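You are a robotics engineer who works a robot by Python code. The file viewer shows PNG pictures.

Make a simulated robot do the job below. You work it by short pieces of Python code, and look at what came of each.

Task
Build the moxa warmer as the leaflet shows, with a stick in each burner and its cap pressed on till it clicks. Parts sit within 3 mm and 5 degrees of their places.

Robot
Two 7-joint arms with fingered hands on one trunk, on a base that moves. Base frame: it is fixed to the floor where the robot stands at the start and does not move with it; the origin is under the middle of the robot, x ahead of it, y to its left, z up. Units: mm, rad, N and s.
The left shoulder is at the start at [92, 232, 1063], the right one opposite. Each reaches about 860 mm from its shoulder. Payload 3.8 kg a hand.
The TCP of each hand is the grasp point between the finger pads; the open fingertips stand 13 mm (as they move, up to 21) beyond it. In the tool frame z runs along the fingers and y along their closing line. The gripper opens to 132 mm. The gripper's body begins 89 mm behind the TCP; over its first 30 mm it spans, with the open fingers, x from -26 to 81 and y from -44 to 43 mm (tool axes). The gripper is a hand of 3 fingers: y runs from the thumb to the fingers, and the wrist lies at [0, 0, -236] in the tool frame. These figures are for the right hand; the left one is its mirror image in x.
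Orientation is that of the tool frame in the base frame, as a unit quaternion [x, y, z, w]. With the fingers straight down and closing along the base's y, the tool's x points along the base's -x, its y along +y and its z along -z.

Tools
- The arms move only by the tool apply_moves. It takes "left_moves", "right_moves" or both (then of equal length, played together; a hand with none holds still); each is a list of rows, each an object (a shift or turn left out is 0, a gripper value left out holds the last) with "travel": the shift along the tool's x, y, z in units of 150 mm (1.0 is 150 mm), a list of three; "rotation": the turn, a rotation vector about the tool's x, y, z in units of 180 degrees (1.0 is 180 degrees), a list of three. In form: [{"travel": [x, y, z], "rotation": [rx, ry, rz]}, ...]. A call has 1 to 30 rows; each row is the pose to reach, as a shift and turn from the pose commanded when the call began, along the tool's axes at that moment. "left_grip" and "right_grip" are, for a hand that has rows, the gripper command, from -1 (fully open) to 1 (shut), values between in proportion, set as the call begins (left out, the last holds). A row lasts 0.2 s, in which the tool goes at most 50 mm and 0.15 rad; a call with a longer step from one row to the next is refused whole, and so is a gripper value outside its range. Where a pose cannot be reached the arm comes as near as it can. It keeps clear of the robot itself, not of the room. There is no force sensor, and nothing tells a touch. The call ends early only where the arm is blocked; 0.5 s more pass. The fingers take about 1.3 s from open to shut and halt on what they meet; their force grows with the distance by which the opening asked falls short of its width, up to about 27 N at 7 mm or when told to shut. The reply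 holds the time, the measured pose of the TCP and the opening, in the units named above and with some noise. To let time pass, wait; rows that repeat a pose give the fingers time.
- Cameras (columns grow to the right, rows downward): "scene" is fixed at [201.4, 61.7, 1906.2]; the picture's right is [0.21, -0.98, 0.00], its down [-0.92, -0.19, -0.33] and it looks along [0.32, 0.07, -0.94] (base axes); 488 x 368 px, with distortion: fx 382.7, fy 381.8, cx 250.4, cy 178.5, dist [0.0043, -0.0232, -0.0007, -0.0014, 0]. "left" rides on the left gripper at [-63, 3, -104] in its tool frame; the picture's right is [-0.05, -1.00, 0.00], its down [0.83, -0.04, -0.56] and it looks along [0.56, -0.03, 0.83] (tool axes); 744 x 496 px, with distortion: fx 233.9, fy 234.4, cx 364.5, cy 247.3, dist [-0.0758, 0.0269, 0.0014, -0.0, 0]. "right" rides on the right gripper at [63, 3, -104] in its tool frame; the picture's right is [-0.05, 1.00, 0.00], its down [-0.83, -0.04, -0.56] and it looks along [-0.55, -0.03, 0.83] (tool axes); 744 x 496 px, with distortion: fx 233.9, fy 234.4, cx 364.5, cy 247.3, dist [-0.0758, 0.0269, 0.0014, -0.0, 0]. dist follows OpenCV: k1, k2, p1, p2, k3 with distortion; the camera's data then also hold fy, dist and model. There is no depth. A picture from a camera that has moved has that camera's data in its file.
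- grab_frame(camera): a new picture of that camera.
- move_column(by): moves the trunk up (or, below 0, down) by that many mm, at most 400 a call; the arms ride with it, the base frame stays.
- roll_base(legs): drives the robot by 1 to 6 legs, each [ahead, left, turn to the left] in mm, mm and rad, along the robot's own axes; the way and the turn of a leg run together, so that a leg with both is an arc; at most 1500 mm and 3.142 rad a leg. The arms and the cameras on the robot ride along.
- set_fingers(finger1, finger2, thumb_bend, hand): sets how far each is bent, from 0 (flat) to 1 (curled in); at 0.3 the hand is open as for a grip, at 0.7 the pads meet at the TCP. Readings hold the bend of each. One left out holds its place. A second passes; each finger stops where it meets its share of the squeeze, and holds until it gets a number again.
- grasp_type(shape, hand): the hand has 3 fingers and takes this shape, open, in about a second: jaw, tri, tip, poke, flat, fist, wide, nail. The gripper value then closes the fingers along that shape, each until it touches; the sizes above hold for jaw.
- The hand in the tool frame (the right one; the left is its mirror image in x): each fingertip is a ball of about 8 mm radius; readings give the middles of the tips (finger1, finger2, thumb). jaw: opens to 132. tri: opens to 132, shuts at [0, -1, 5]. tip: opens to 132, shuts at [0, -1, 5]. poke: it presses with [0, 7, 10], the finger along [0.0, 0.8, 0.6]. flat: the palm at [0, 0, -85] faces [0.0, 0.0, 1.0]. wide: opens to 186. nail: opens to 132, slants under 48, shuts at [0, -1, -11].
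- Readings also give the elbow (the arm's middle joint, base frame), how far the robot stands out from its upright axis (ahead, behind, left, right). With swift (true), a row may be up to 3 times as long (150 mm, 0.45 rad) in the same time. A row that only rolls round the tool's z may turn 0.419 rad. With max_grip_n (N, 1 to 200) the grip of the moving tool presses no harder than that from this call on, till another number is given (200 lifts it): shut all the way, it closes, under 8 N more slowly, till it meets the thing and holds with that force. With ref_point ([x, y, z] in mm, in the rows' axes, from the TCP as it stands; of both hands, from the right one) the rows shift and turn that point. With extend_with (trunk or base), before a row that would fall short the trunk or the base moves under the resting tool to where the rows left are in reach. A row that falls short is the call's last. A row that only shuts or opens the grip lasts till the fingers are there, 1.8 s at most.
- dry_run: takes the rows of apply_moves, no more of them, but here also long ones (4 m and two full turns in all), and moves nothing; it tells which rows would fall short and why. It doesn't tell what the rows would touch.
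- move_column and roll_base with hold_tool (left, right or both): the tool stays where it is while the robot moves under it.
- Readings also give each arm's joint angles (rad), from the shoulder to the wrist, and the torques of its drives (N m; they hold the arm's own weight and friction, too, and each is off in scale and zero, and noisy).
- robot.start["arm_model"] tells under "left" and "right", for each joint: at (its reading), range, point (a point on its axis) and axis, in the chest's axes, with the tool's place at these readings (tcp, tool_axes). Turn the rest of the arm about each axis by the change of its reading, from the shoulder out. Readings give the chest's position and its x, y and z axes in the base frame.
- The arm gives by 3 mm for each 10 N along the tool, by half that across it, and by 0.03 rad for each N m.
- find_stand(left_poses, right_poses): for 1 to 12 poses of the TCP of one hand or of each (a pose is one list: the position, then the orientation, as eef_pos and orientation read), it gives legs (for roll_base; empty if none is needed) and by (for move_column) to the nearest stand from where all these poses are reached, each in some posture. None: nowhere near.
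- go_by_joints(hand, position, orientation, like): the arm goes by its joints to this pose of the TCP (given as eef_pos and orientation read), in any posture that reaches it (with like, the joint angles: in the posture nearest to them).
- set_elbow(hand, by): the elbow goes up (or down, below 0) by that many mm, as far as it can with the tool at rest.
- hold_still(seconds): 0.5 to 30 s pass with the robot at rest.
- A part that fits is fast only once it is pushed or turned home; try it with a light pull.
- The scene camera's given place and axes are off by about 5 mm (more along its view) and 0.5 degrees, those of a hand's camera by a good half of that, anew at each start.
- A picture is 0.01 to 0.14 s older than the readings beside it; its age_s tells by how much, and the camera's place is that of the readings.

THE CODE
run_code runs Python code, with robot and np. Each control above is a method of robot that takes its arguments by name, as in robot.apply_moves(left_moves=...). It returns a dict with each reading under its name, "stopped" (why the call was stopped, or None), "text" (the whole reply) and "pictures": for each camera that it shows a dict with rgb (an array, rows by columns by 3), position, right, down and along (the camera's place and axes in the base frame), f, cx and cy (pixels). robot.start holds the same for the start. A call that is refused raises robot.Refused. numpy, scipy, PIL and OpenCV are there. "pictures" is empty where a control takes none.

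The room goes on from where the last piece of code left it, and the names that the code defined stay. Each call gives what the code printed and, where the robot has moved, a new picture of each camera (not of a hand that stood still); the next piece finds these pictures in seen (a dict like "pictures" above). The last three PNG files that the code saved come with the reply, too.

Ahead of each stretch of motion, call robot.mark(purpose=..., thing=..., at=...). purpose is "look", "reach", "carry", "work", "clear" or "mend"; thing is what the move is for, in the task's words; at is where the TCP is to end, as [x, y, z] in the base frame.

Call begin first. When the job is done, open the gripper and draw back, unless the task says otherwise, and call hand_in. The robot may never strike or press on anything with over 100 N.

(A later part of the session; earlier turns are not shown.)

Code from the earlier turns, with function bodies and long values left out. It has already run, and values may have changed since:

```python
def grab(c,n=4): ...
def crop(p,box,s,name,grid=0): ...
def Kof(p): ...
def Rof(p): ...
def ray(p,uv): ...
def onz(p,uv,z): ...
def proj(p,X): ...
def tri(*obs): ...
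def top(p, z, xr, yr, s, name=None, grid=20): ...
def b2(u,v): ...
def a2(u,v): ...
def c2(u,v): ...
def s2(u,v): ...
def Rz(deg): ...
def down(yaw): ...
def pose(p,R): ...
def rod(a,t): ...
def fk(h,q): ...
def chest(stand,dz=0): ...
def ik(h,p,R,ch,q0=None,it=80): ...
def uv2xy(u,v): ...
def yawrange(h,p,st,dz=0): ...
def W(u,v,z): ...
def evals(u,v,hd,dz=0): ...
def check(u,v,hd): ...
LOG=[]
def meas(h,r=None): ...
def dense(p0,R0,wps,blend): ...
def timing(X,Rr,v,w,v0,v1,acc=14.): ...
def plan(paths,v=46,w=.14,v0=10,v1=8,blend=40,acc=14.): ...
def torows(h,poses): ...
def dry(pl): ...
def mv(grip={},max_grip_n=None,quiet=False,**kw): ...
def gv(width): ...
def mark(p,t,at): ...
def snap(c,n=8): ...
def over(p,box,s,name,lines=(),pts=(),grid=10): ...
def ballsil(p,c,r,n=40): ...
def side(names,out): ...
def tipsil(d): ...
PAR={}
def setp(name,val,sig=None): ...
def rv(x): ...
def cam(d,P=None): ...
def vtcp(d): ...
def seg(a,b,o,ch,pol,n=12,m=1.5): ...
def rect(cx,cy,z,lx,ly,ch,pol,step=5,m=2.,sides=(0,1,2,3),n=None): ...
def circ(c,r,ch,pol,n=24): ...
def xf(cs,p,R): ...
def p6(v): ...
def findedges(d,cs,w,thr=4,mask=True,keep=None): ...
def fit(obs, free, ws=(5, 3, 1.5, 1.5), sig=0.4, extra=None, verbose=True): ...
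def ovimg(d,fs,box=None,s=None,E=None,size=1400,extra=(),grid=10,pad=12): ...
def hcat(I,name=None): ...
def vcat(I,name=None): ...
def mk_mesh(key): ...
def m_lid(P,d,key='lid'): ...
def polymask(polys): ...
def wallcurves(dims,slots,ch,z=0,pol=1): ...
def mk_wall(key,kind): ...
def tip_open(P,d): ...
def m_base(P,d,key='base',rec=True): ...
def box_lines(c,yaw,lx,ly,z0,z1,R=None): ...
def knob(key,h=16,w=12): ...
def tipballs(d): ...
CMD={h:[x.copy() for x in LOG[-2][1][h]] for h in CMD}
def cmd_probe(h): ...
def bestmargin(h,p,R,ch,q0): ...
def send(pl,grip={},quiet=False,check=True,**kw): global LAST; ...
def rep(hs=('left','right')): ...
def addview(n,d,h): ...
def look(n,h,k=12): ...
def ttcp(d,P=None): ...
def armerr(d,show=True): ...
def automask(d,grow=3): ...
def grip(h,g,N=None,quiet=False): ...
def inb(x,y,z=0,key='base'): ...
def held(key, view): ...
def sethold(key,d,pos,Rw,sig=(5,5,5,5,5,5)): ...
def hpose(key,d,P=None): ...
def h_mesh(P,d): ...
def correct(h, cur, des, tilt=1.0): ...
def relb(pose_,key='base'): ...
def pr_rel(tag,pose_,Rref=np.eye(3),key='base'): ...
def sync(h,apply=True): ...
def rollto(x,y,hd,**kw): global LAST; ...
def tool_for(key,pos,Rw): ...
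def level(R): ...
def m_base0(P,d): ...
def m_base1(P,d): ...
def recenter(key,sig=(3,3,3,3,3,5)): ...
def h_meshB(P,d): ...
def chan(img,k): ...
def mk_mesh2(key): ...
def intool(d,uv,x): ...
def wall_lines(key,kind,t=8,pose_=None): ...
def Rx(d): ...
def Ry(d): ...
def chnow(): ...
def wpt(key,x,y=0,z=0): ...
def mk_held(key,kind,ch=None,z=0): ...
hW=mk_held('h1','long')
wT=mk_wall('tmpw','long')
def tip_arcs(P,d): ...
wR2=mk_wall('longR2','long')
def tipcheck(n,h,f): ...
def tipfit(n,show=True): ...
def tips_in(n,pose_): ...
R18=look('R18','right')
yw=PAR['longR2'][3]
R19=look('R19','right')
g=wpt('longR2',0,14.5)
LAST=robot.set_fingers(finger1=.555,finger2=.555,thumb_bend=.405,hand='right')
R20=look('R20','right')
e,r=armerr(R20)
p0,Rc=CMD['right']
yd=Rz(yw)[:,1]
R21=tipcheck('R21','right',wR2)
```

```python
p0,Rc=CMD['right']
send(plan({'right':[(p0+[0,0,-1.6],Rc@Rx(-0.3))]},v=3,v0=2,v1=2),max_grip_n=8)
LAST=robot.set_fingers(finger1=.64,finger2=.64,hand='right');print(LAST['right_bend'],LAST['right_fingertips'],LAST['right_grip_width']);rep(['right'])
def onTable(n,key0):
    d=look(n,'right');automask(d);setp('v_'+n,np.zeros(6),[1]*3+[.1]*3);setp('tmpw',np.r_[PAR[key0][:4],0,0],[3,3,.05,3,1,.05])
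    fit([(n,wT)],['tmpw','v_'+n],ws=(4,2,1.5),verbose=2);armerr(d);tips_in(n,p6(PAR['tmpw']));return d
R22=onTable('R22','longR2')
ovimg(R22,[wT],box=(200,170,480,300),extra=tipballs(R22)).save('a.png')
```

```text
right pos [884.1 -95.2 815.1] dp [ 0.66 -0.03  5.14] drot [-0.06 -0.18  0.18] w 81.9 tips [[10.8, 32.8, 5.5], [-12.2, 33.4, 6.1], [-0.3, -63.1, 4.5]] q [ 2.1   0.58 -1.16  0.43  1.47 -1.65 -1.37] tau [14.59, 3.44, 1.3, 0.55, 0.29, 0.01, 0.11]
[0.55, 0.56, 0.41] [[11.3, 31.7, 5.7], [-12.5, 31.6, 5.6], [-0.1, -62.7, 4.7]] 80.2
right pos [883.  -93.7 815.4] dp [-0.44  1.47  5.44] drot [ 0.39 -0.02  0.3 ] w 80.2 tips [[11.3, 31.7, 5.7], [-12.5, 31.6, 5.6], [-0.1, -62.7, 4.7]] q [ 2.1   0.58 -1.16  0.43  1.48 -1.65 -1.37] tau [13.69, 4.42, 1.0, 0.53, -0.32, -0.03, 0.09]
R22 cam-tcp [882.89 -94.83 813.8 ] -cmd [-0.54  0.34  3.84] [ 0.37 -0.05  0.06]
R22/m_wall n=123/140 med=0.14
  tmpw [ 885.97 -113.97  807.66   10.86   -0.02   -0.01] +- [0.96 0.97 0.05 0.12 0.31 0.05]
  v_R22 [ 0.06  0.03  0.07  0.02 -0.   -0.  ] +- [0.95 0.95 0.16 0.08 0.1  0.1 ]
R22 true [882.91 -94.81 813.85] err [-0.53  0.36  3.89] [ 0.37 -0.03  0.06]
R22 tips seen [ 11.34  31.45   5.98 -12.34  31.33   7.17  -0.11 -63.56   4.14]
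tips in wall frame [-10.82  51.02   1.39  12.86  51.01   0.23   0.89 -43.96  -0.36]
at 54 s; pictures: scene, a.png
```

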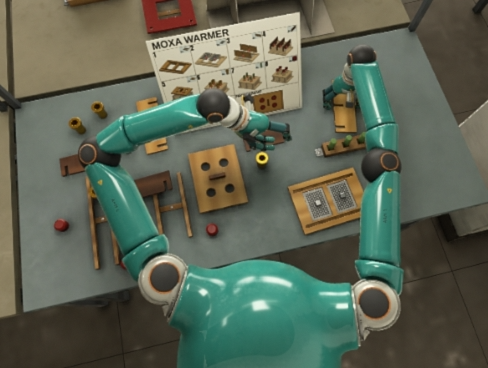

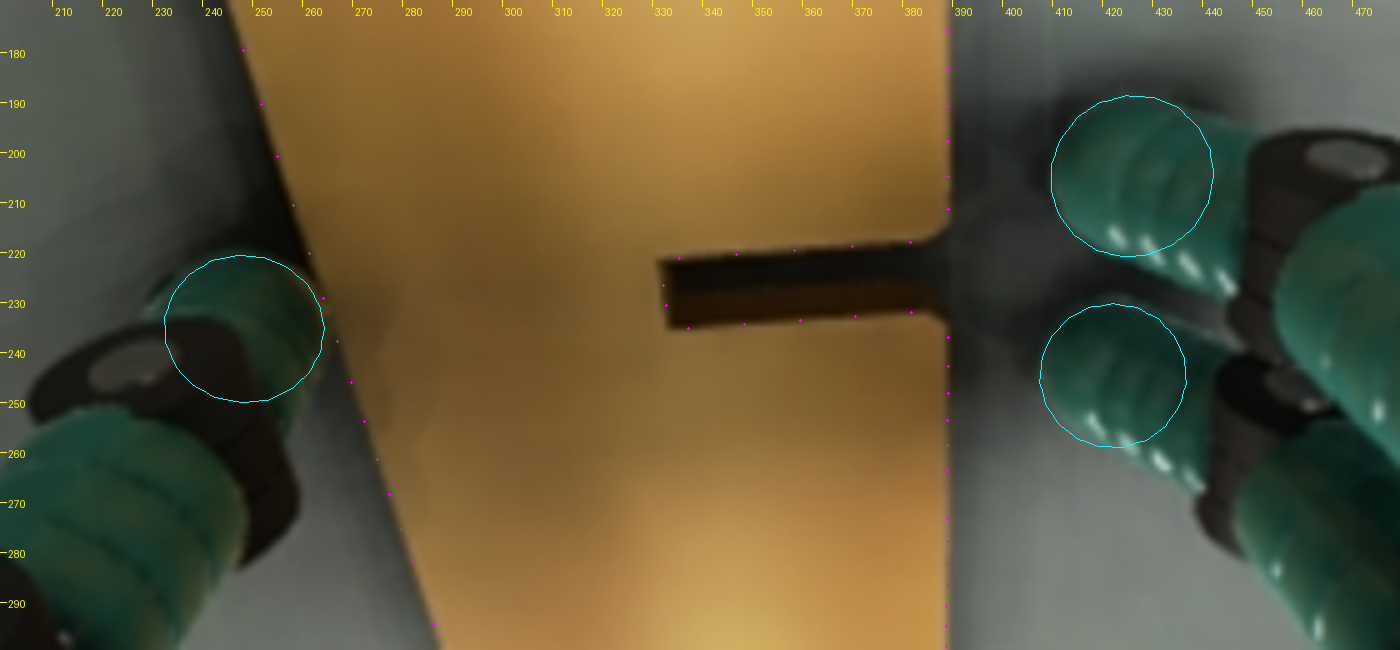

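```python
p0,Rc=CMD['right']
send(plan({'right':[(p0+[0,0,2.0],Rc@Rx(-0.2))]},v=3,v0=2,v1=2),max_grip_n=14)
LAST=robot.set_fingers(finger1=.65,finger2=.65,hand='right');print(LAST['right_bend'],LAST['right_fingertips'],LAST['right_grip_width']);rep(['right'])
R23=onTable('R23','longR2')
ovimg(R23,[wT],box=(200,170,480,300),extra=tipballs(R23)).save('a.png')
```

```text
right pos [883.5 -95.1 815.5] dp [0.06 0.07 3.54] drot [ 0.2  -0.18  0.3 ] w 79.6 tips [[12.6, 31.5, 6.9], [-11.9, 32.0, 6.9], [-0.2, -61.7, 3.6]] q [ 2.1   0.59 -1.16  0.44  1.48 -1.65 -1.37] tau [15.59, 4.46, 1.54, 0.46, -0.27, 0.03, 0.1]
[0.6, 0.59, 0.42] [[11.9, 24.2, 5.5], [-12.2, 24.7, 6.4], [0.0, -60.3, 4.1]] 71.6
right pos [883.5 -95.3 815.5] dp [ 0.06 -0.13  3.54] drot [ 0.09 -0.19  0.18] w 71.6 tips [[11.9, 24.2, 5.5], [-12.2, 24.7, 6.4], [0.0, -60.3, 4.1]] q [ 2.1   0.59 -1.16  0.44  1.48 -1.65 -1.37] tau [15.37, 3.86, 1.97, 0.76, 0.01, 0.1, 0.05]
R23 cam-tcp [882.19 -96.78 814.7 ] -cmd [-1.24 -1.61  2.74] [ 0.1  -0.2   0.05]
R23/m_wall n=123/140 med=0.12
  tmpw [ 885.18 -114.65  807.66   10.88    0.05   -0.01] +- [0.96 0.97 0.05 0.11 0.31 0.05]
  v_R23 [ 0.15  0.1  -0.45  0.04  0.    0.  ] +- [0.95 0.95 0.16 0.08 0.1  0.1 ]
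R23 true [882.28 -96.69 814.22] err [-1.16 -1.52  2.26] [ 0.09 -0.17  0.05]
R23 tips seen [ 11.84  24.51   5.11 -12.1   25.14   7.3   -0.01 -59.98   4.15]
tips in wall frame [-11.34  42.84   2.25  12.6   43.6    0.16   0.7  -41.6    0.29]
at 55 s; pictures: scene, right, a.png
```

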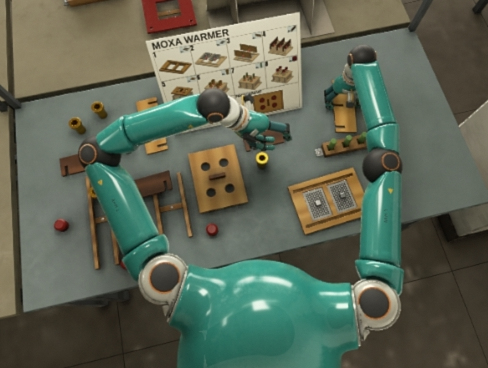

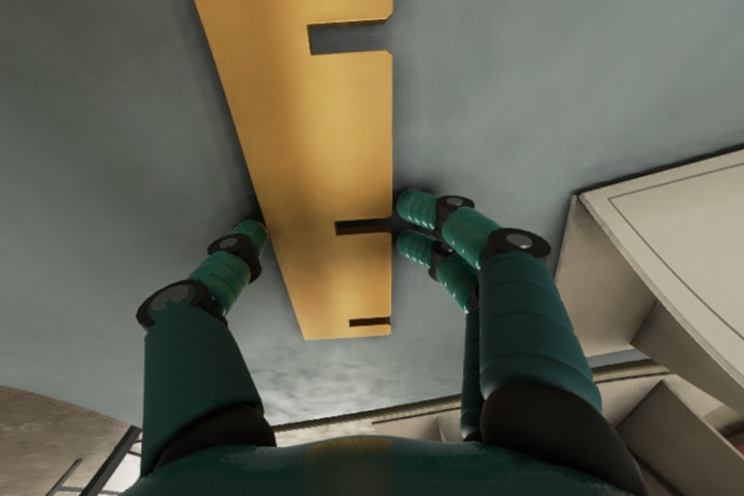

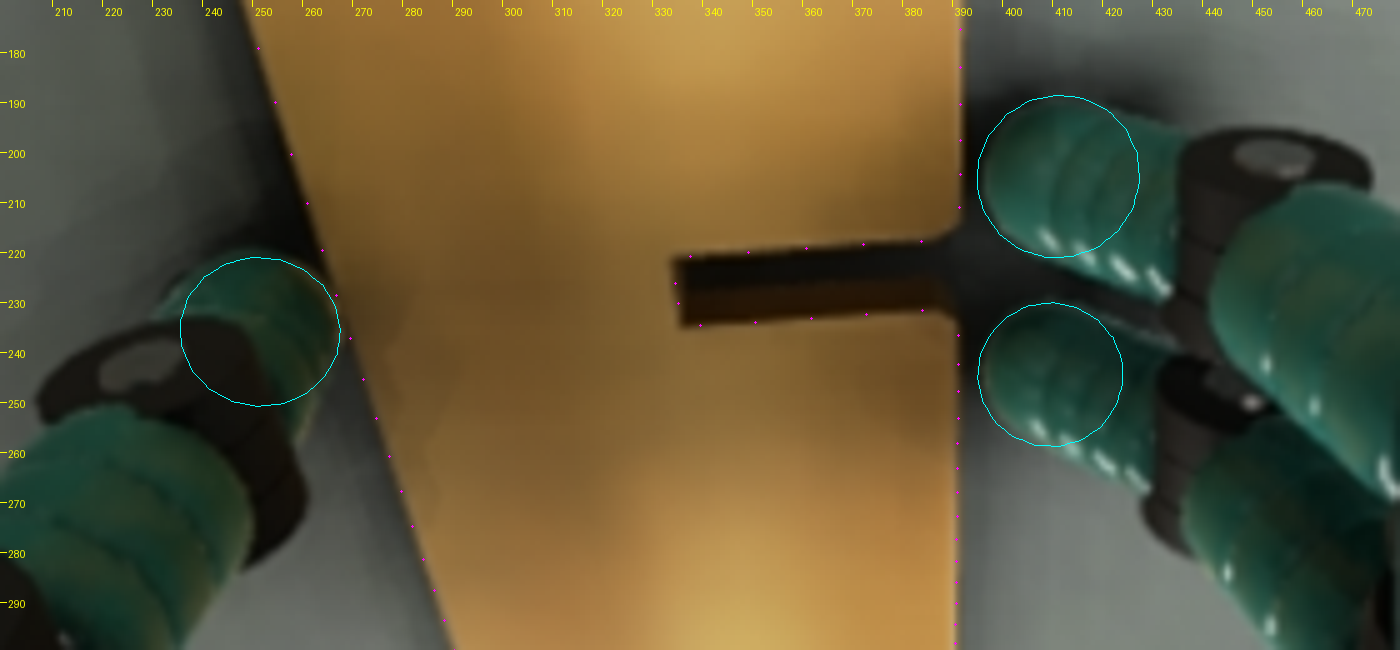

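```python
LAST=robot.hold_still(seconds=1.0);print(LAST['right_bend'],LAST['right_fingertips'],LAST['right_grip_width']);rep(['right'])
R24=onTable('R24','longR2')
ovimg(R24,[wT],box=(200,170,480,300),extra=tipballs(R24)).save('a.png')
```

```text
[0.6, 0.6, 0.42] [[11.9, 24.2, 5.5], [-12.2, 24.7, 6.4], [0.3, -62.3, 3.2]] 71.1
right pos [883.4 -94.8 815.4] dp [-0.04  0.37  3.44] drot [ 0.32 -0.16  0.07] w 71.1 tips [[11.9, 24.2, 5.5], [-12.2, 24.7, 6.4], [0.3, -62.3, 3.2]] q [ 2.1   0.59 -1.16  0.44  1.48 -1.65 -1.37] tau [15.5, 4.45, 1.59, 0.57, -0.12, -0.02, 0.08]
R24 cam-tcp [883.26 -94.47 815.39] -cmd [-0.17  0.7   3.43] [ 0.32 -0.14  0.15]
R24/m_wall n=124/140 med=0.14
  tmpw [ 886.29 -113.18  807.67   10.98   -0.03   -0.01] +- [0.96 0.97 0.05 0.12 0.32 0.05]
  v_R24 [ 0.02 -0.06 -1.24  0.04 -0.    0.  ] +- [0.95 0.95 0.16 0.08 0.1  0.1 ]
R24 true [883.22 -94.54 814.11] err [-0.22  0.63  2.15] [ 0.32 -0.1   0.15]
R24 tips seen [ 11.83  23.97   5.15 -12.11  25.07   7.23   0.28 -61.99   3.18]
tips in wall frame [-11.33  43.02   2.24  12.61  44.26   0.28   0.4  -42.92   0.77]
at 56 s; pictures: scene, a.png
```

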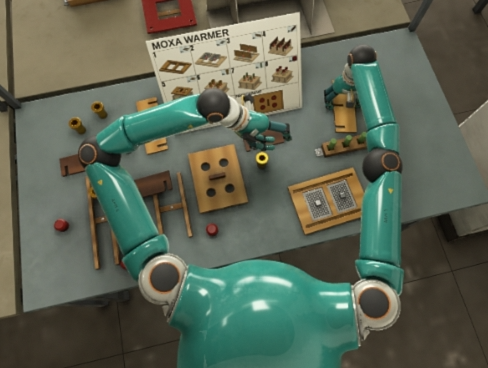

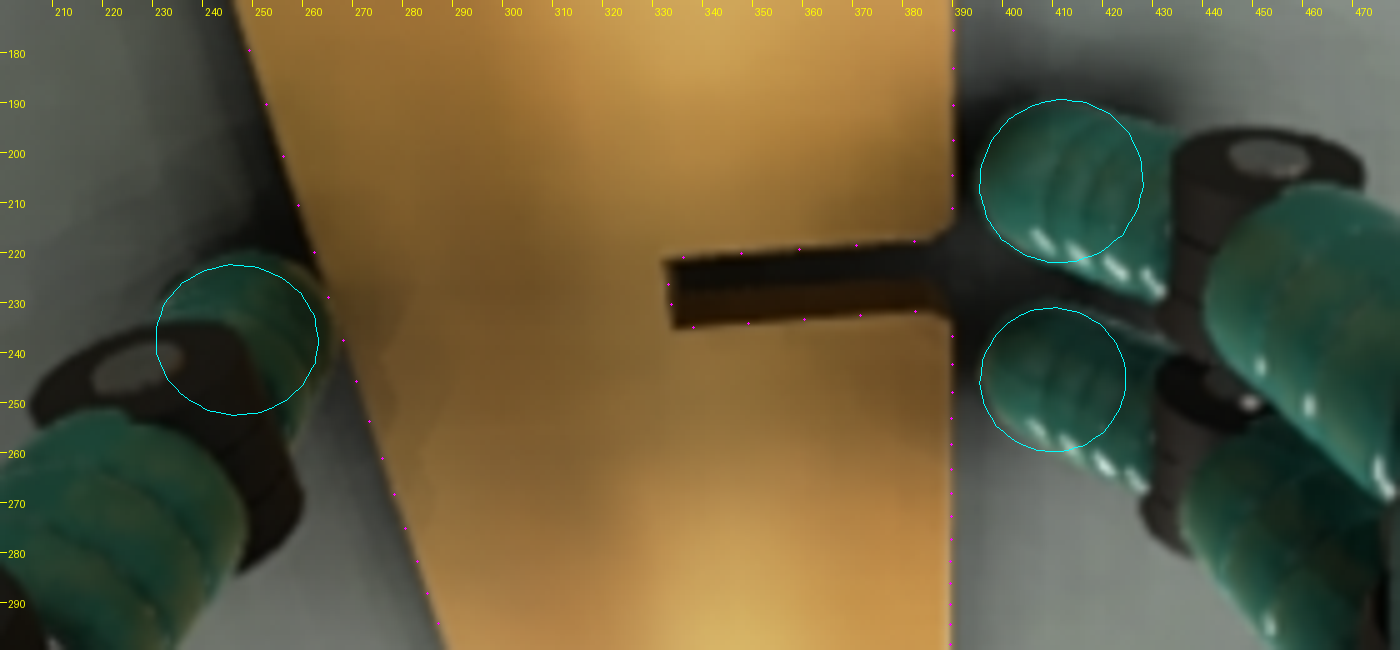

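```python
def about(h,pt_tool,dR_tool,shift=(0,0,0)):
    p0,Rc=CMD[h];c=p0+Rc@np.array(pt_tool,float);R=Rc@dR_tool;return c-R@np.array(pt_tool,float)+np.array(shift,float),R
t=about('right',(0,-61,4),Rx(-1.2),(0,0,0.3))
send(plan({'right':[t]},v=3,v0=2,v1=2))
LAST=robot.set_fingers(finger1=.66,finger2=.66,hand='right');print(LAST['right_bend'],LAST['right_fingertips'],LAST['right_grip_width']);rep(['right'])
R25=onTable('R25','longR2')
ovimg(R25,[wT],box=(200,170,480,300),extra=tipballs(R25)).save('a.png')
```

```text
right pos [883.4 -95.3 815.8] dp [-0.06  0.01  2.27] drot [-0.19 -0.21  0.18] w 70.3 tips [[12.4, 23.0, 6.0], [-12.1, 24.7, 7.4], [0.4, -60.9, 3.9]] q [ 2.09  0.6  -1.15  0.45  1.48 -1.65 -1.37] tau [16.37, 4.39, 1.6, 0.45, -0.04, -0.04, 0.12]
[0.66, 0.65, 0.41] [[12.2, 14.9, 5.4], [-12.7, 16.6, 5.8], [0.0, -64.3, 3.2]] 65.3
right pos [883.7 -95.4 813.4] dp [ 0.24 -0.09 -0.13] drot [-0.07 -0.2   0.18] w 65.3 tips [[12.2, 14.9, 5.4], [-12.7, 16.6, 5.8], [0.0, -64.3, 3.2]] q [ 2.09  0.6  -1.15  0.45  1.49 -1.65 -1.37] tau [17.21, 4.24, 2.12, 0.99, 0.23, 0.05, 0.12]
R25 cam-tcp [883.06 -95.77 813.64] -cmd [-0.4  -0.46  0.11] [ 0.08 -0.13 -0.04]
R25/m_wall n=41/140 med=0.16
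  tmpw [ 886.27 -115.51  807.66   11.56   -0.33   -0.  ] +- [1.02 1.45 0.05 0.61 0.56 0.05]
  v_R25 [ 0.02  0.2  -0.15  0.01  0.01  0.  ] +- [0.95 0.96 0.24 0.09 0.1  0.1 ]
R25 true [883.07 -95.56 813.49] err [-0.39 -0.25 -0.05] [ 0.09 -0.12 -0.04]
R25 tips seen [ 11.97  15.28   3.96 -12.55  15.94   7.3    0.   -65.03   2.82]
tips in wall frame [-10.92  35.79   2.92  13.61  36.38  -0.32   0.15 -44.56  -0.95]
at 58 s; pictures: scene, right, a.png
```

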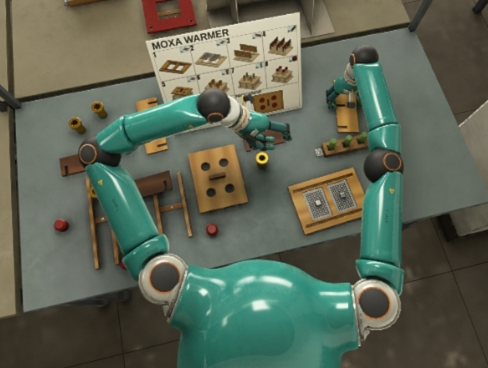

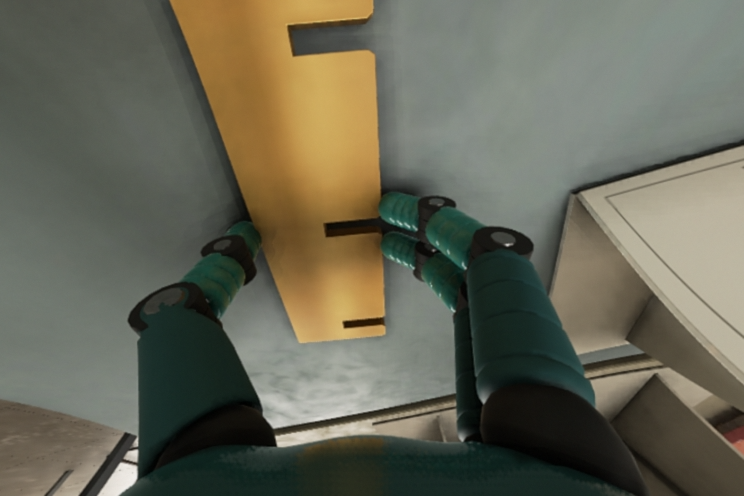

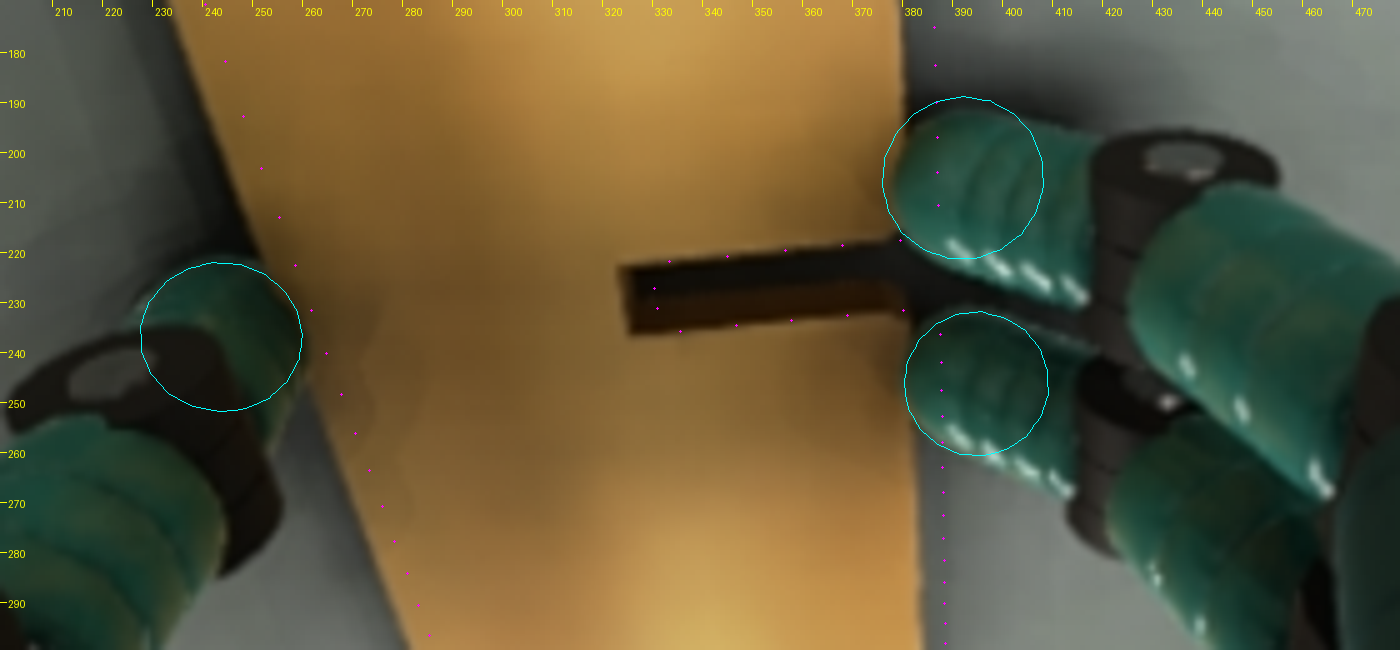

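```python
setp('tmpw',np.r_[wpt('longR2',0,-5.5),13.5,0,0],[3,3,1,3,2,1]);fit([('R25',wT)],['tmpw'],ws=(6,4,2,1.5));tips_in('R25',p6(PAR['tmpw']))
sethold('h1',R25,*p6(PAR['tmpw']));print(PAR['h1'])
p0,Rc=CMD['right']
mark('carry','long wall',p0+[0,0,8])
mv(right=[(p0+[0,0,8],)],v=4,v0=2,v1=3,acc=3);print(LAST['right_bend'])
R26=look('R26','right');automask(R26)
fit([('R26',hW)],['h1'],ws=(6,3,1.5));tips_in('R26',hpose('h1',R26));print(hpose('h1',R26)[0])
ovimg(R26,[hW],box=(150,0,510,350),extra=wall_lines(None,'long',pose_=hpose('h1',R26))+tipballs(R26)).save('a.png')
```

```text
R25/m_wall n=116/140 med=0.11
  tmpw [ 886.97 -118.74  807.61   11.68   -0.12   -0.02] +- [0.08 0.07 0.12 0.06 0.3  0.11]
R25 tips seen [ 11.97  15.28   3.96 -12.55  15.94   7.3    0.   -65.03   2.82]
tips in wall frame [-10.88  39.13   2.85  13.66  39.65  -0.4    0.02 -41.26  -0.72]
[  0.58 -23.8    4.53   0.     0.     0.  ]
right pos [883.3 -94.1 822.8] dp [-0.16  1.21  1.27] drot [-0.07 -0.2   0.18] w 58.2 tips [[12.1, 12.1, 5.0], [-12.7, 11.6, 3.8], [-0.2, -60.3, 4.0]] q [ 2.11  0.59 -1.15  0.42  1.48 -1.66 -1.38] tau [17.75, 4.85, 2.11, 0.96, 0.11, -0.01, 0.11]
[0.67, 0.68, 0.42]
R26 cam-tcp [884.42 -95.64 822.71] -cmd [ 0.96 -0.34  1.18] [ 0.06 -0.29  0.12]
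R26/h_wall n=42/140 med=0.19
  h1 [  0.57 -21.45   1.24  -8.88  -5.13   0.34] +- [0.29 0.2  0.51 1.25 0.57 0.12]
R26 tips seen [ 11.9   11.46   3.77 -12.64  10.66   4.43  -0.22 -59.83   4.08]
tips in wall frame [-10.47  32.84   5.47  13.88  31.88   2.46  -0.66 -36.92 -10.91]
[ 887.98 -116.7   820.28]
at 59 s; pictures: scene, right, a.png
```

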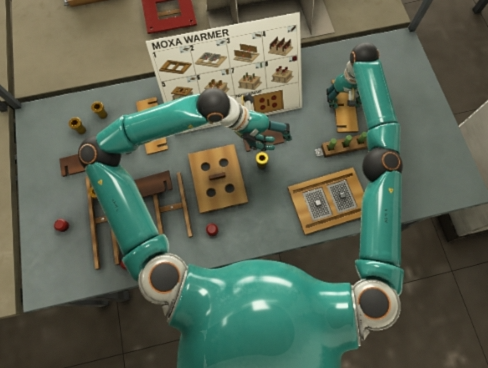

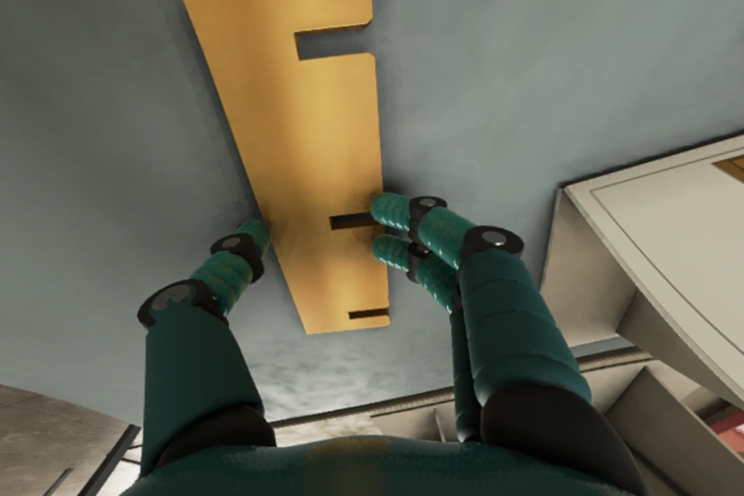

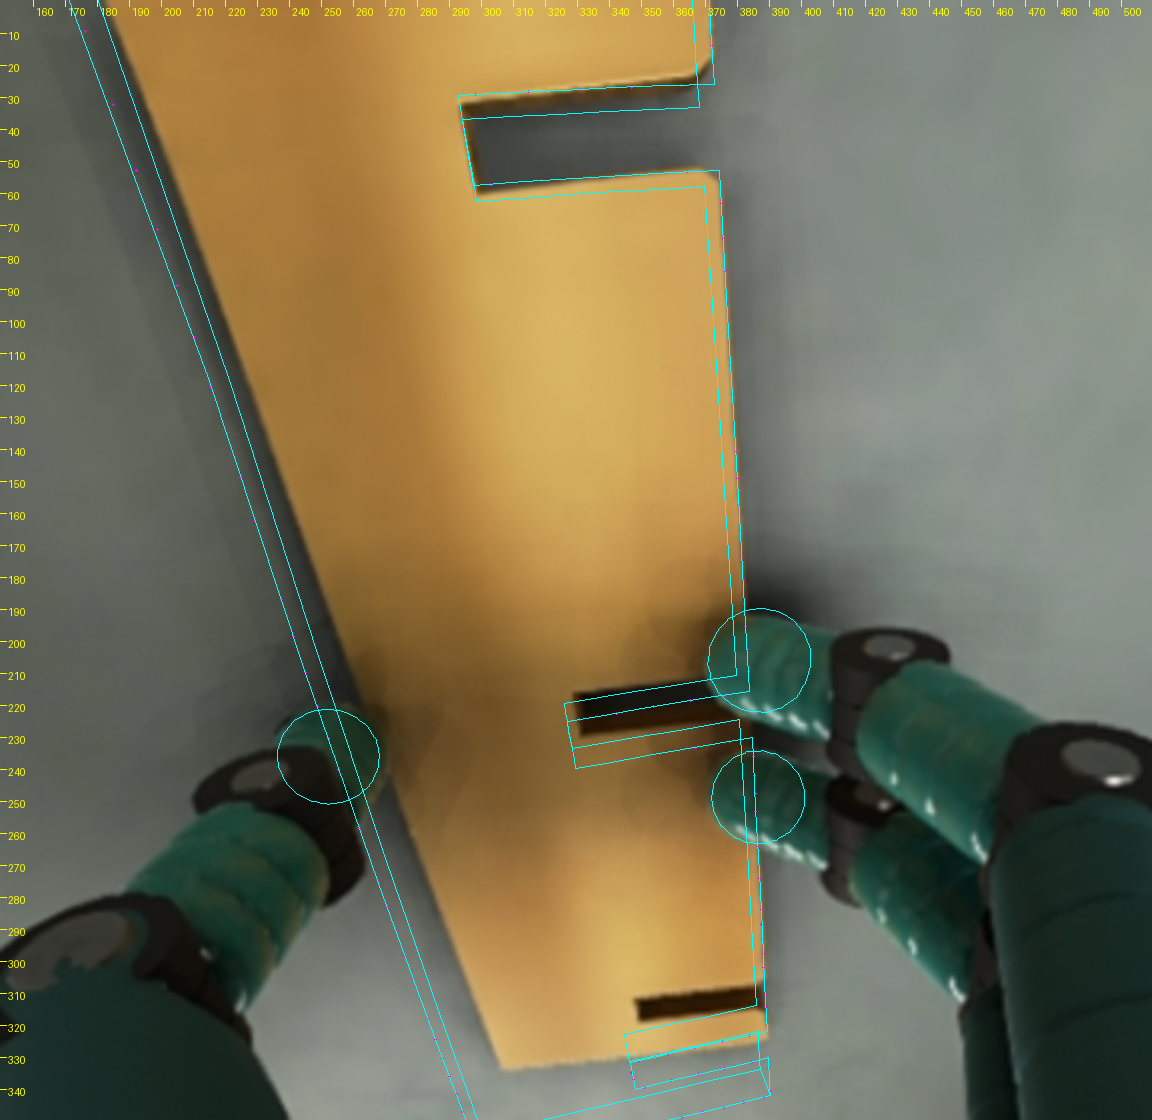

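```python
setp('tmpw',np.r_[887,-118.0,807.7,11.7,0,0],[3,3,3,3,5,2]);fit([('R26',wT)],['tmpw'],ws=(6,4,2,1.5));tips_in('R26',p6(PAR['tmpw']))
ovimg(R26,[wT],box=(200,170,480,300),extra=tipballs(R26)).save('a.png')
def wrench(h,r,r0):
    q=np.array(r[h+'_joint angles']);P,Q,pts,axs=fk(h,q);J=np.r_[np.cross(axs,P-pts).T/1000,axs.T];C=np.array(r['chest axes']).T
    dt=np.array(r[h+'_joint torques'])-np.array(r0[h+'_joint torques']);w=1/np.array([.35,.35,.3,.25,.07,.07,.04])
    f=np.linalg.lstsq(J[:3].T*w[:,None],-dt*w,rcond=None)[0];return C@f
for r,c in LOG[-14:]:print(r['time'],c['right'][0],r['right_eef_pos'],r['right_grip_width'],r['right_fingertips'],r['right_joint torques'])
Ls=look('Ltmp','left',16);crop(Ls,(340,0,560,130),6.5,'b.png')
```

```text
R26/m_wall n=110/140 med=0.10
  tmpw [ 888.43 -116.37  808.66   13.11   -0.07   -0.15] +- [0.09 0.08 0.13 0.06 0.35 0.12]
R26 tips seen [ 11.9   11.46   3.77 -12.64  10.66   4.43  -0.22 -59.83   4.08]
tips in wall frame [-10.63  33.15  10.94  13.86  31.51  10.3   -1.05 -38.4    6.61]
37.3 [ 848.56 -120.4   813.01] [849.0, -121.0, 814.4] 60.3 [[11.9, 38.3, 5.1], [-12.3, 38.3, 5.6], [0.3, -40.2, 4.0]] [15.9, 4.88, 3.25, 0.12, 0.01, -0.09, 0.1]
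38.4 [ 848.56 -120.4   838.01] [849.1, -120.9, 838.8] 28.4 [[11.7, 16.2, 2.6], [-11.8, 15.8, 2.1], [-0.1, -13.8, -0.1]] [17.42, 4.69, 4.27, 0.04, 0.01, 0.0, 0.05]
41.7 [ 886.7  -114.86  828.  ] [887.7, -114.7, 828.1] 76.0 [[12.0, 45.8, 6.4], [-11.9, 45.6, 6.2], [-0.1, -47.4, 3.7]] [18.61, 5.49, 1.55, 0.65, -0.05, 0.11, 0.12]
42.6 [ 886.05 -112.91  810.08] [886.8, -113.6, 814.6] 75.3 [[12.5, 46.2, 5.2], [-12.6, 45.7, 5.2], [-0.1, -47.4, 3.7]] [14.1, 3.65, 1.59, 0.71, -0.05, -0.15, 0.06]
43.3 [ 885.9  -112.13  812.38] [886.4, -112.6, 814.2] 76.3 [[12.5, 46.2, 5.2], [-12.6, 45.7, 5.2], [-0.1, -47.4, 3.7]] [16.59, 4.56, 2.26, 0.74, 0.11, 0.19, 0.04]
44.0 [ 885.9  -112.13  812.38] [886.5, -112.6, 814.4] 64.8 [[12.7, 39.8, 4.7], [-12.1, 40.5, 4.4], [-0.4, -42.0, 4.2]] [16.77, 4.01, 2.09, 0.62, 0.1, 0.04, 0.09]
45.1 [ 885.9  -112.13  826.38] [885.2, -112.1, 826.0] 48.3 [[12.0, 30.7, 4.2], [-11.3, 31.5, 5.3], [0.3, -31.5, 2.8]] [18.41, 4.34, 2.43, 0.27, 0.03, -0.06, 0.03]
47.5 [882.21 -91.1  834.  ] [880.7, -91.3, 834.4] 69.2 [[12.4, 42.5, 4.5], [-11.7, 43.5, 4.9], [0.0, -44.5, 4.2]] [18.28, 5.28, 2.23, 0.49, 0.09, 0.04, 0.08]
49.7 [884.23 -99.29 826.06] [883.4, -99.7, 825.9] 73.0 [[11.8, 25.7, 5.0], [-11.2, 25.7, 4.2], [-0.3, -60.7, 4.6]] [18.23, 5.04, 2.11, 0.83, 0.09, 0.02, 0.13]
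51.7 [883.44 -95.17 811.56] [883.8, -95.7, 814.1] 79.6 [[12.2, 32.4, 5.4], [-12.1, 33.8, 4.8], [-0.2, -61.7, 3.5]] [16.23, 4.74, 1.91, 0.71, 0.04, 0.1, 0.1]
52.4 [883.44 -95.17 809.96] [884.1, -95.2, 815.1] 81.9 [[10.8, 32.8, 5.5], [-12.2, 33.4, 6.1], [-0.3, -63.1, 4.5]] [14.59, 3.44, 1.3, 0.55, 0.29, 0.01, 0.11]
54.2 [883.44 -95.17 811.96] [883.5, -95.1, 815.5] 79.6 [[12.6, 31.5, 6.9], [-11.9, 32.0, 6.9], [-0.2, -61.7, 3.6]] [15.59, 4.46, 1.54, 0.46, -0.27, 0.03, 0.1]
57.1 [883.46 -95.31 813.53] [883.4, -95.3, 815.8] 70.3 [[12.4, 23.0, 6.0], [-12.1, 24.7, 7.4], [0.4, -60.9, 3.9]] [16.37, 4.39, 1.6, 0.45, -0.04, -0.04, 0.12]
59.5 [883.46 -95.31 821.53] [883.3, -94.1, 822.8] 58.2 [[12.1, 12.1, 5.0], [-12.7, 11.6, 3.8], [-0.2, -60.3, 4.0]] [17.75, 4.85, 2.11, 0.96, 0.11, -0.01, 0.11]
Ltmp cam-tcp [632.    69.79 997.56] -cmd [0.02 0.5  2.14] [-0.02 -0.01 -0.07]
at 59 s; pictures: a.png, b.png
```

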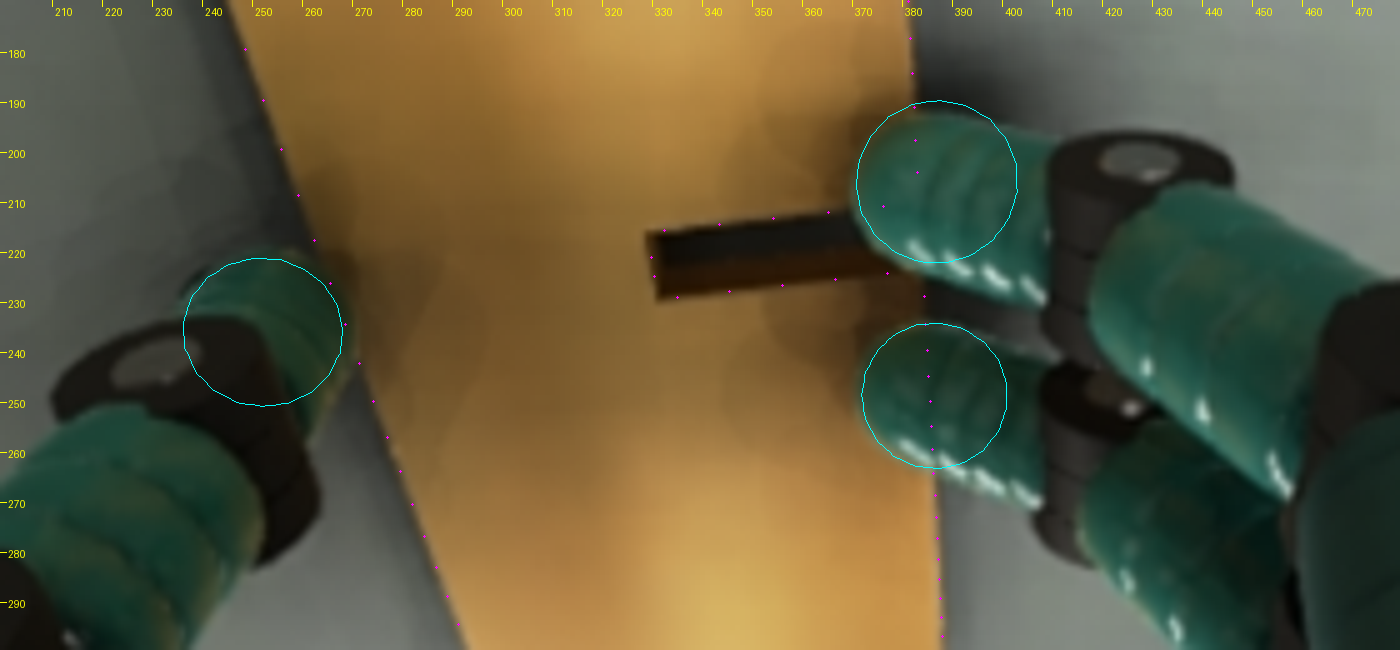

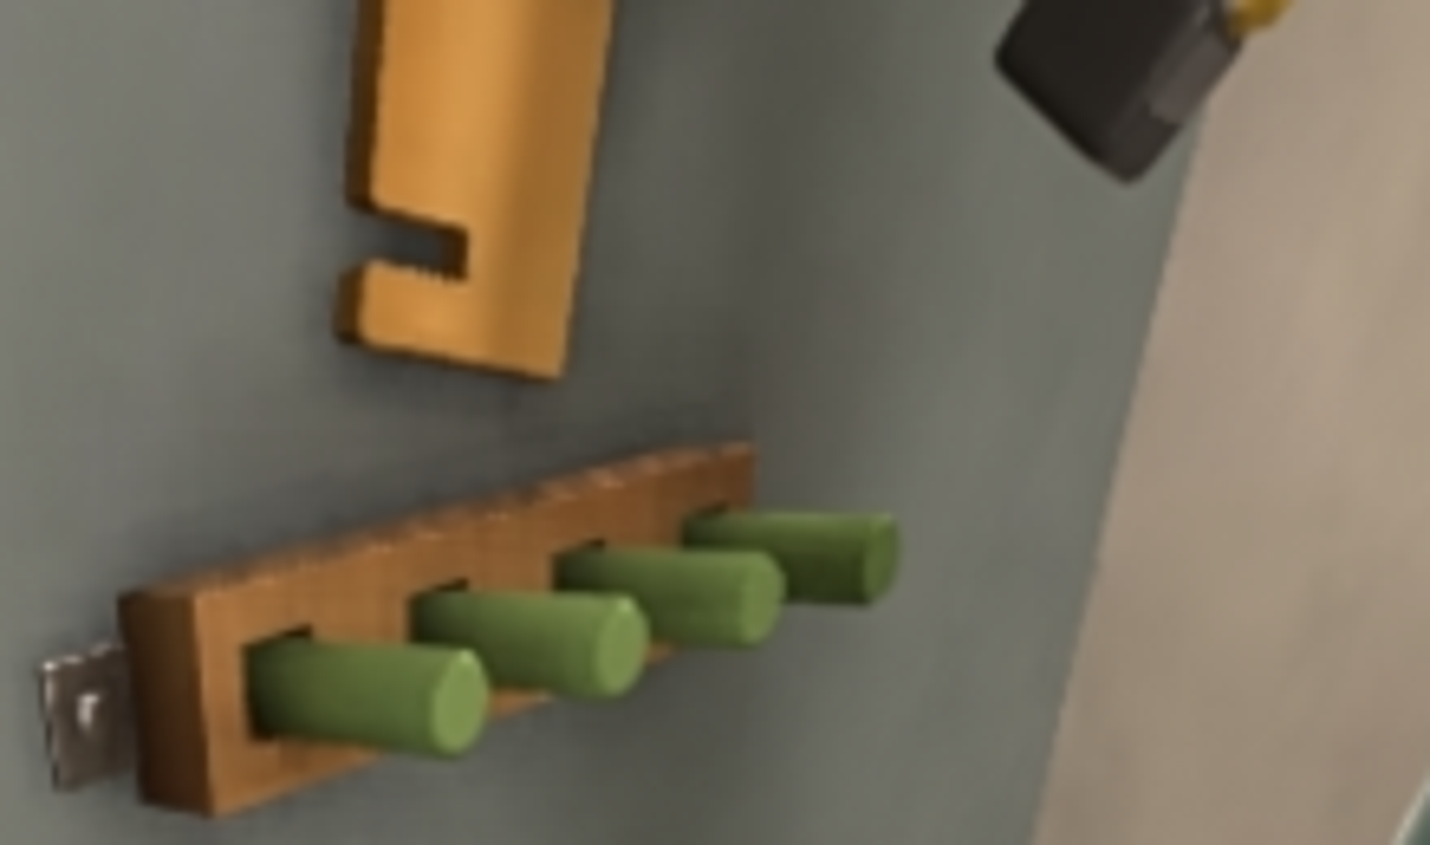

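```python
setp('longR2',np.r_[PAR['tmpw'][:2],807.66,PAR['tmpw'][3]],[3,3,.05,3]);fit([('R26',wR2)],['longR2','v_R26'],ws=(2,1.5))
yw=PAR['longR2'][3];g=wpt('longR2',0,-2);g[2]=842
mark('mend','long wall',g)
send(plan({'right':[(CMD['right'][0]+[0,0,14],),(g,down(yw))]},v=14,blend=8),max_grip_n=200)
LAST=robot.set_fingers(finger1=.06,finger2=.06,thumb_bend=.06,hand='right');print(LAST['right_bend'],LAST['right_fingertips'],LAST['right_grip_width'])
LAST=robot.hold_still(seconds=.5);print(LAST['right_bend'],LAST['right_fingertips'],LAST['right_grip_width'])
R27=look('R27','right');automask(R27)
ovimg(R27,[wR2],box=(130,140,600,420),extra=tipballs(R27)).save('a.png')
```

```text
R26/m_wall n=110/140 med=0.14
  longR2 [ 888.36 -116.38  807.67   13.1 ] +- [0.52 0.53 0.05 0.1 ]
right pos [ 888.4 -120.5  843.3] dp [-0.42 -2.17  1.3 ] drot [ 0.14 -0.21 -0.01] w 59.9 tips [[11.4, 15.0, 5.1], [-12.5, 13.7, 5.6], [0.6, -59.0, 5.7]] q [ 2.15  0.58 -1.17  0.33  1.44 -1.69 -1.49] tau [18.09, 4.79, 1.54, 0.9, 0.01, -0.02, 0.12]
[0.29, 0.3, 0.32] [[10.8, 74.5, 2.8], [-12.1, 73.6, 1.4], [0.4, -87.4, -1.7]] 147.2
[0.14, 0.15, 0.06] [[12.2, 91.2, -4.0], [-12.3, 89.5, -3.8], [-0.4, -92.8, -7.4]] 169.4
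R27 cam-tcp [ 889.41 -119.08  841.73] -cmd [ 0.59 -0.75 -0.27] [-0.05 -0.11 -0.23]
at 62 s; pictures: scene, right, a.png
```

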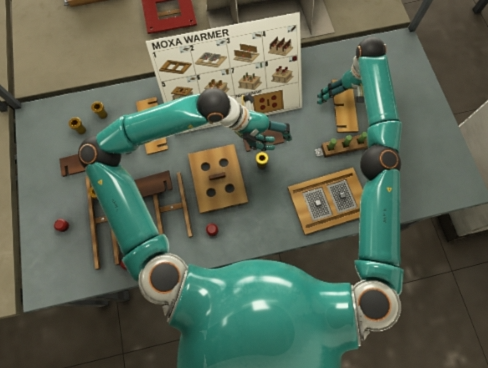

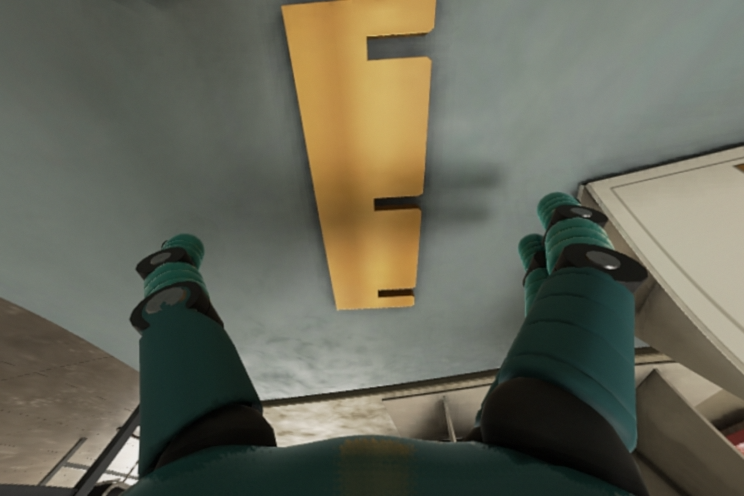

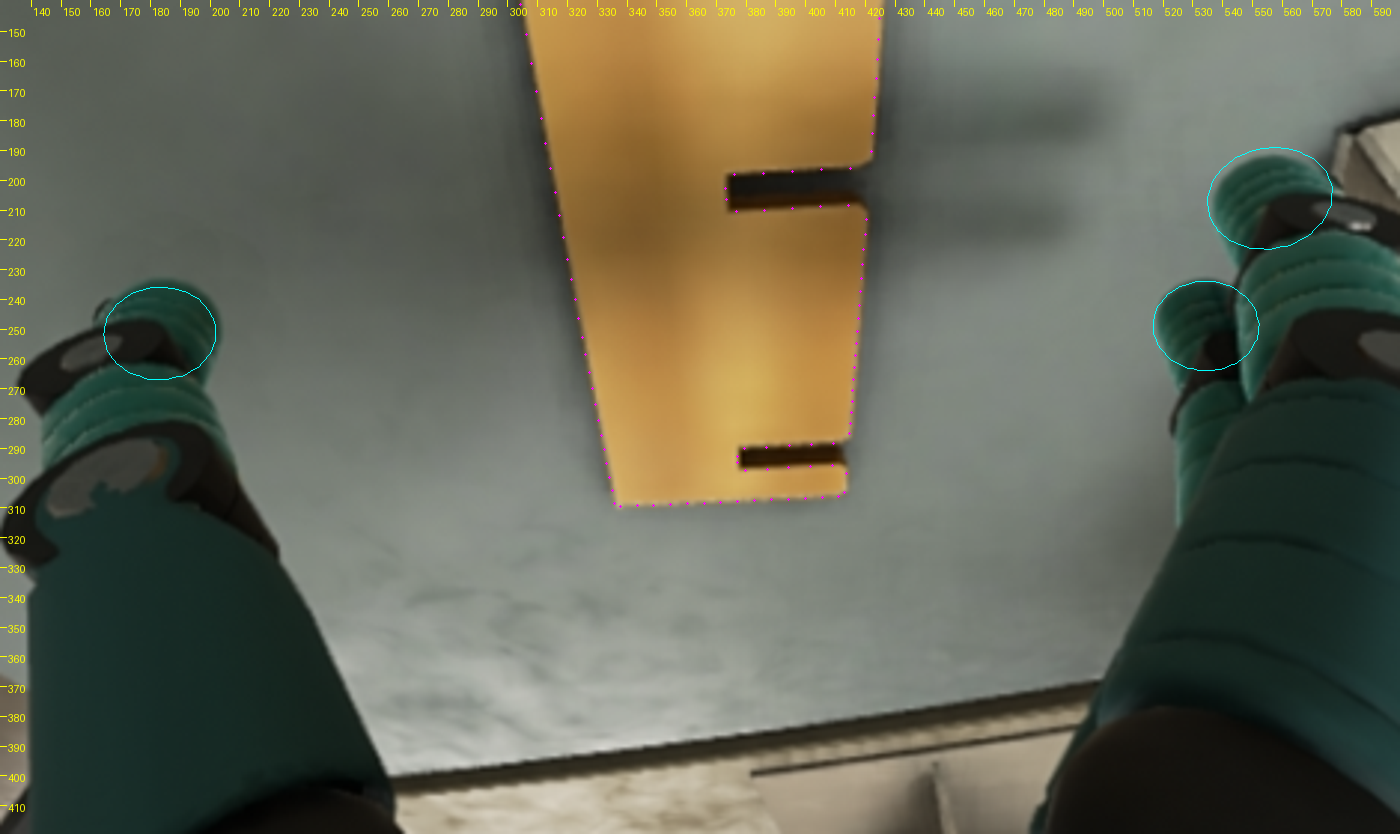

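```python
LAST=robot.grasp_type(shape='flat',hand='right');print(LAST['right_bend'],LAST['right_fingertips'],LAST['right_grip_width'],LAST['time'])
R28=look('R28','right');automask(R28)
ovimg(R28,[wR2],box=(160,120,600,420),extra=tipballs(R28)).save('a.png')
print(cmd_probe('right'))
```

```text
[0.55, 0.54, 0.16] [[11.2, 26.5, 15.5], [-13.0, 26.8, 16.1], [-0.3, 24.2, 0.9]] 0.0 63.2
R28 cam-tcp [ 889.4  -119.11  841.73] -cmd [ 0.58 -0.78 -0.27] [-0.06 -0.1  -0.23]
[[871. -96. 826.]
 [894. -89. 826.]
 [883. -95. 841.]]
at 63 s; pictures: scene, right, a.png
```

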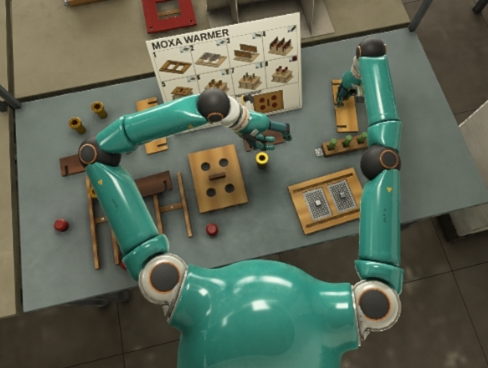

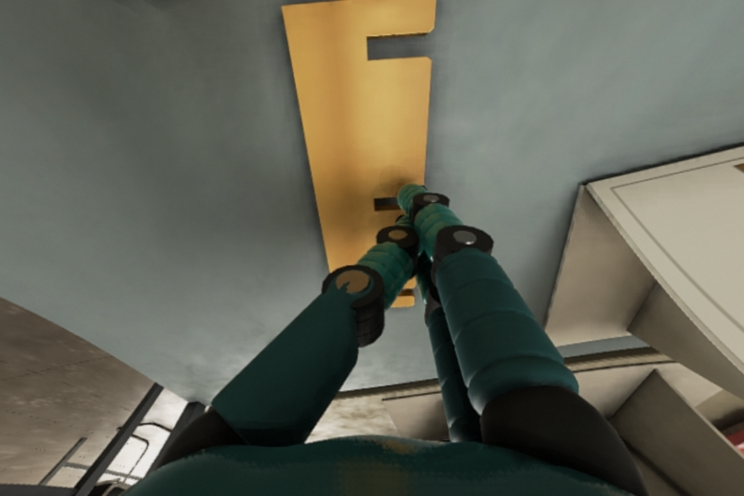

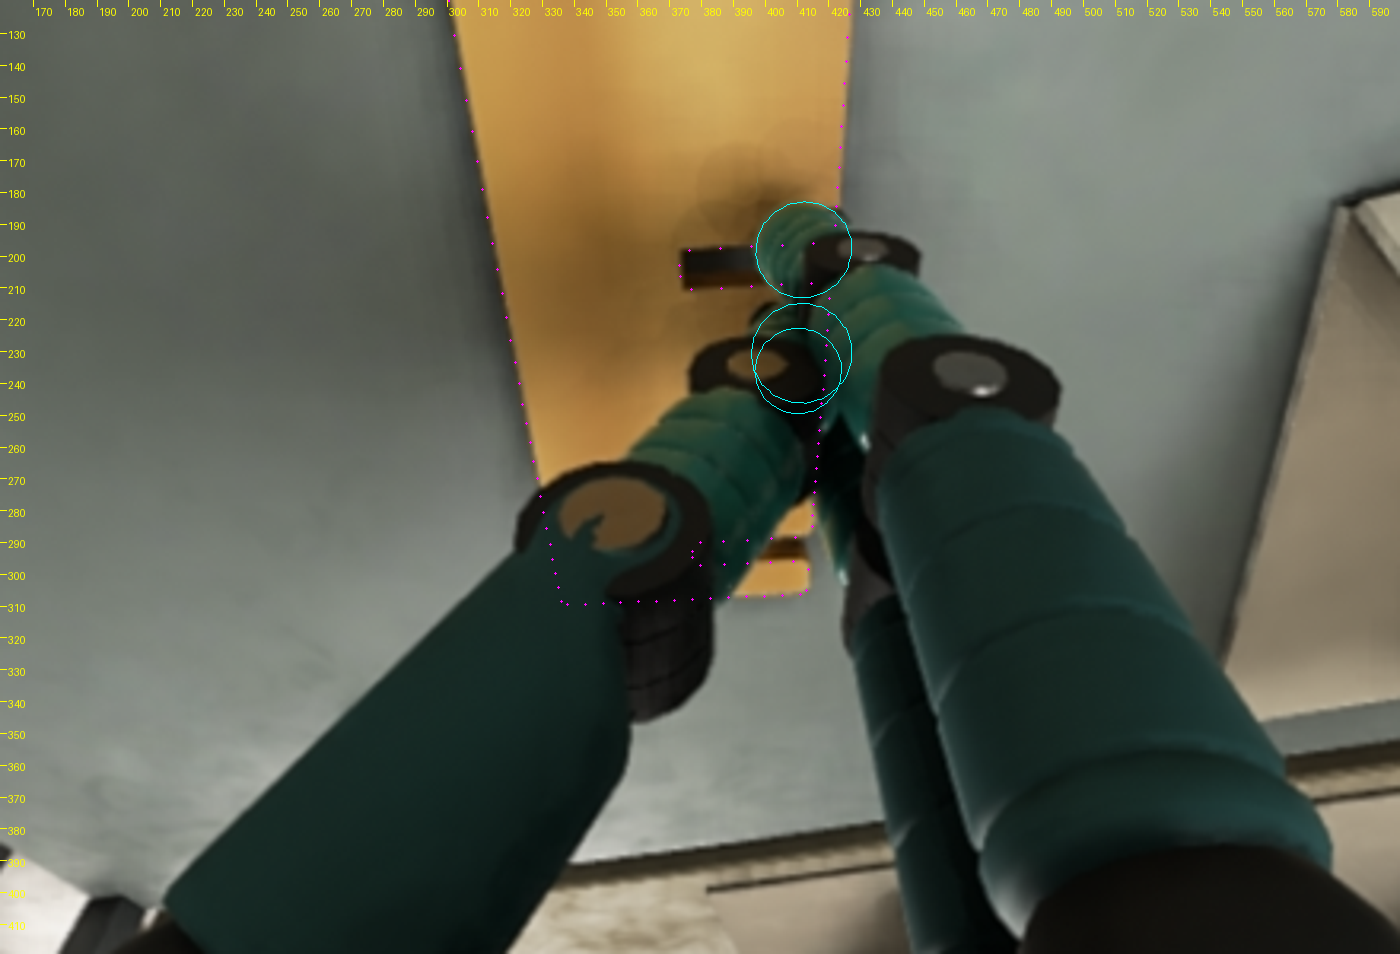

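```python
LAST=robot.grasp_type(shape='nail',hand='right');print(LAST['right_bend'],LAST['right_fingertips'],LAST['right_grip_width'],LAST['time'])
grip('right',gv(72))
R29=look('R29','right');automask(R29)
ovimg(R29,[wR2],box=(170,150,590,350),extra=tipballs(R29)).save('a.png')
```

```text
[0.31, 0.31, 0.31] [[12.6, 71.3, 6.0], [-12.1, 70.9, 6.6], [0.2, -69.2, 7.1]] 132.0 64.1
right pos [ 888.4 -120.3  843.2] dp [-0.42 -1.97  1.2 ] drot [ 0.14 -0.21 -0.01] w 71.7 tips [[12.1, 42.5, 5.4], [-11.9, 43.4, 5.0], [0.2, -43.6, 4.0]] q [ 2.15  0.58 -1.17  0.33  1.44 -1.69 -1.49] tau [18.22, 4.73, 1.61, 0.77, 0.06, 0.03, 0.09]
R29 cam-tcp [ 889.4  -119.08  841.73] -cmd [ 0.59 -0.75 -0.27] [-0.05 -0.1  -0.23]
at 66 s; pictures: scene, right, a.png
```

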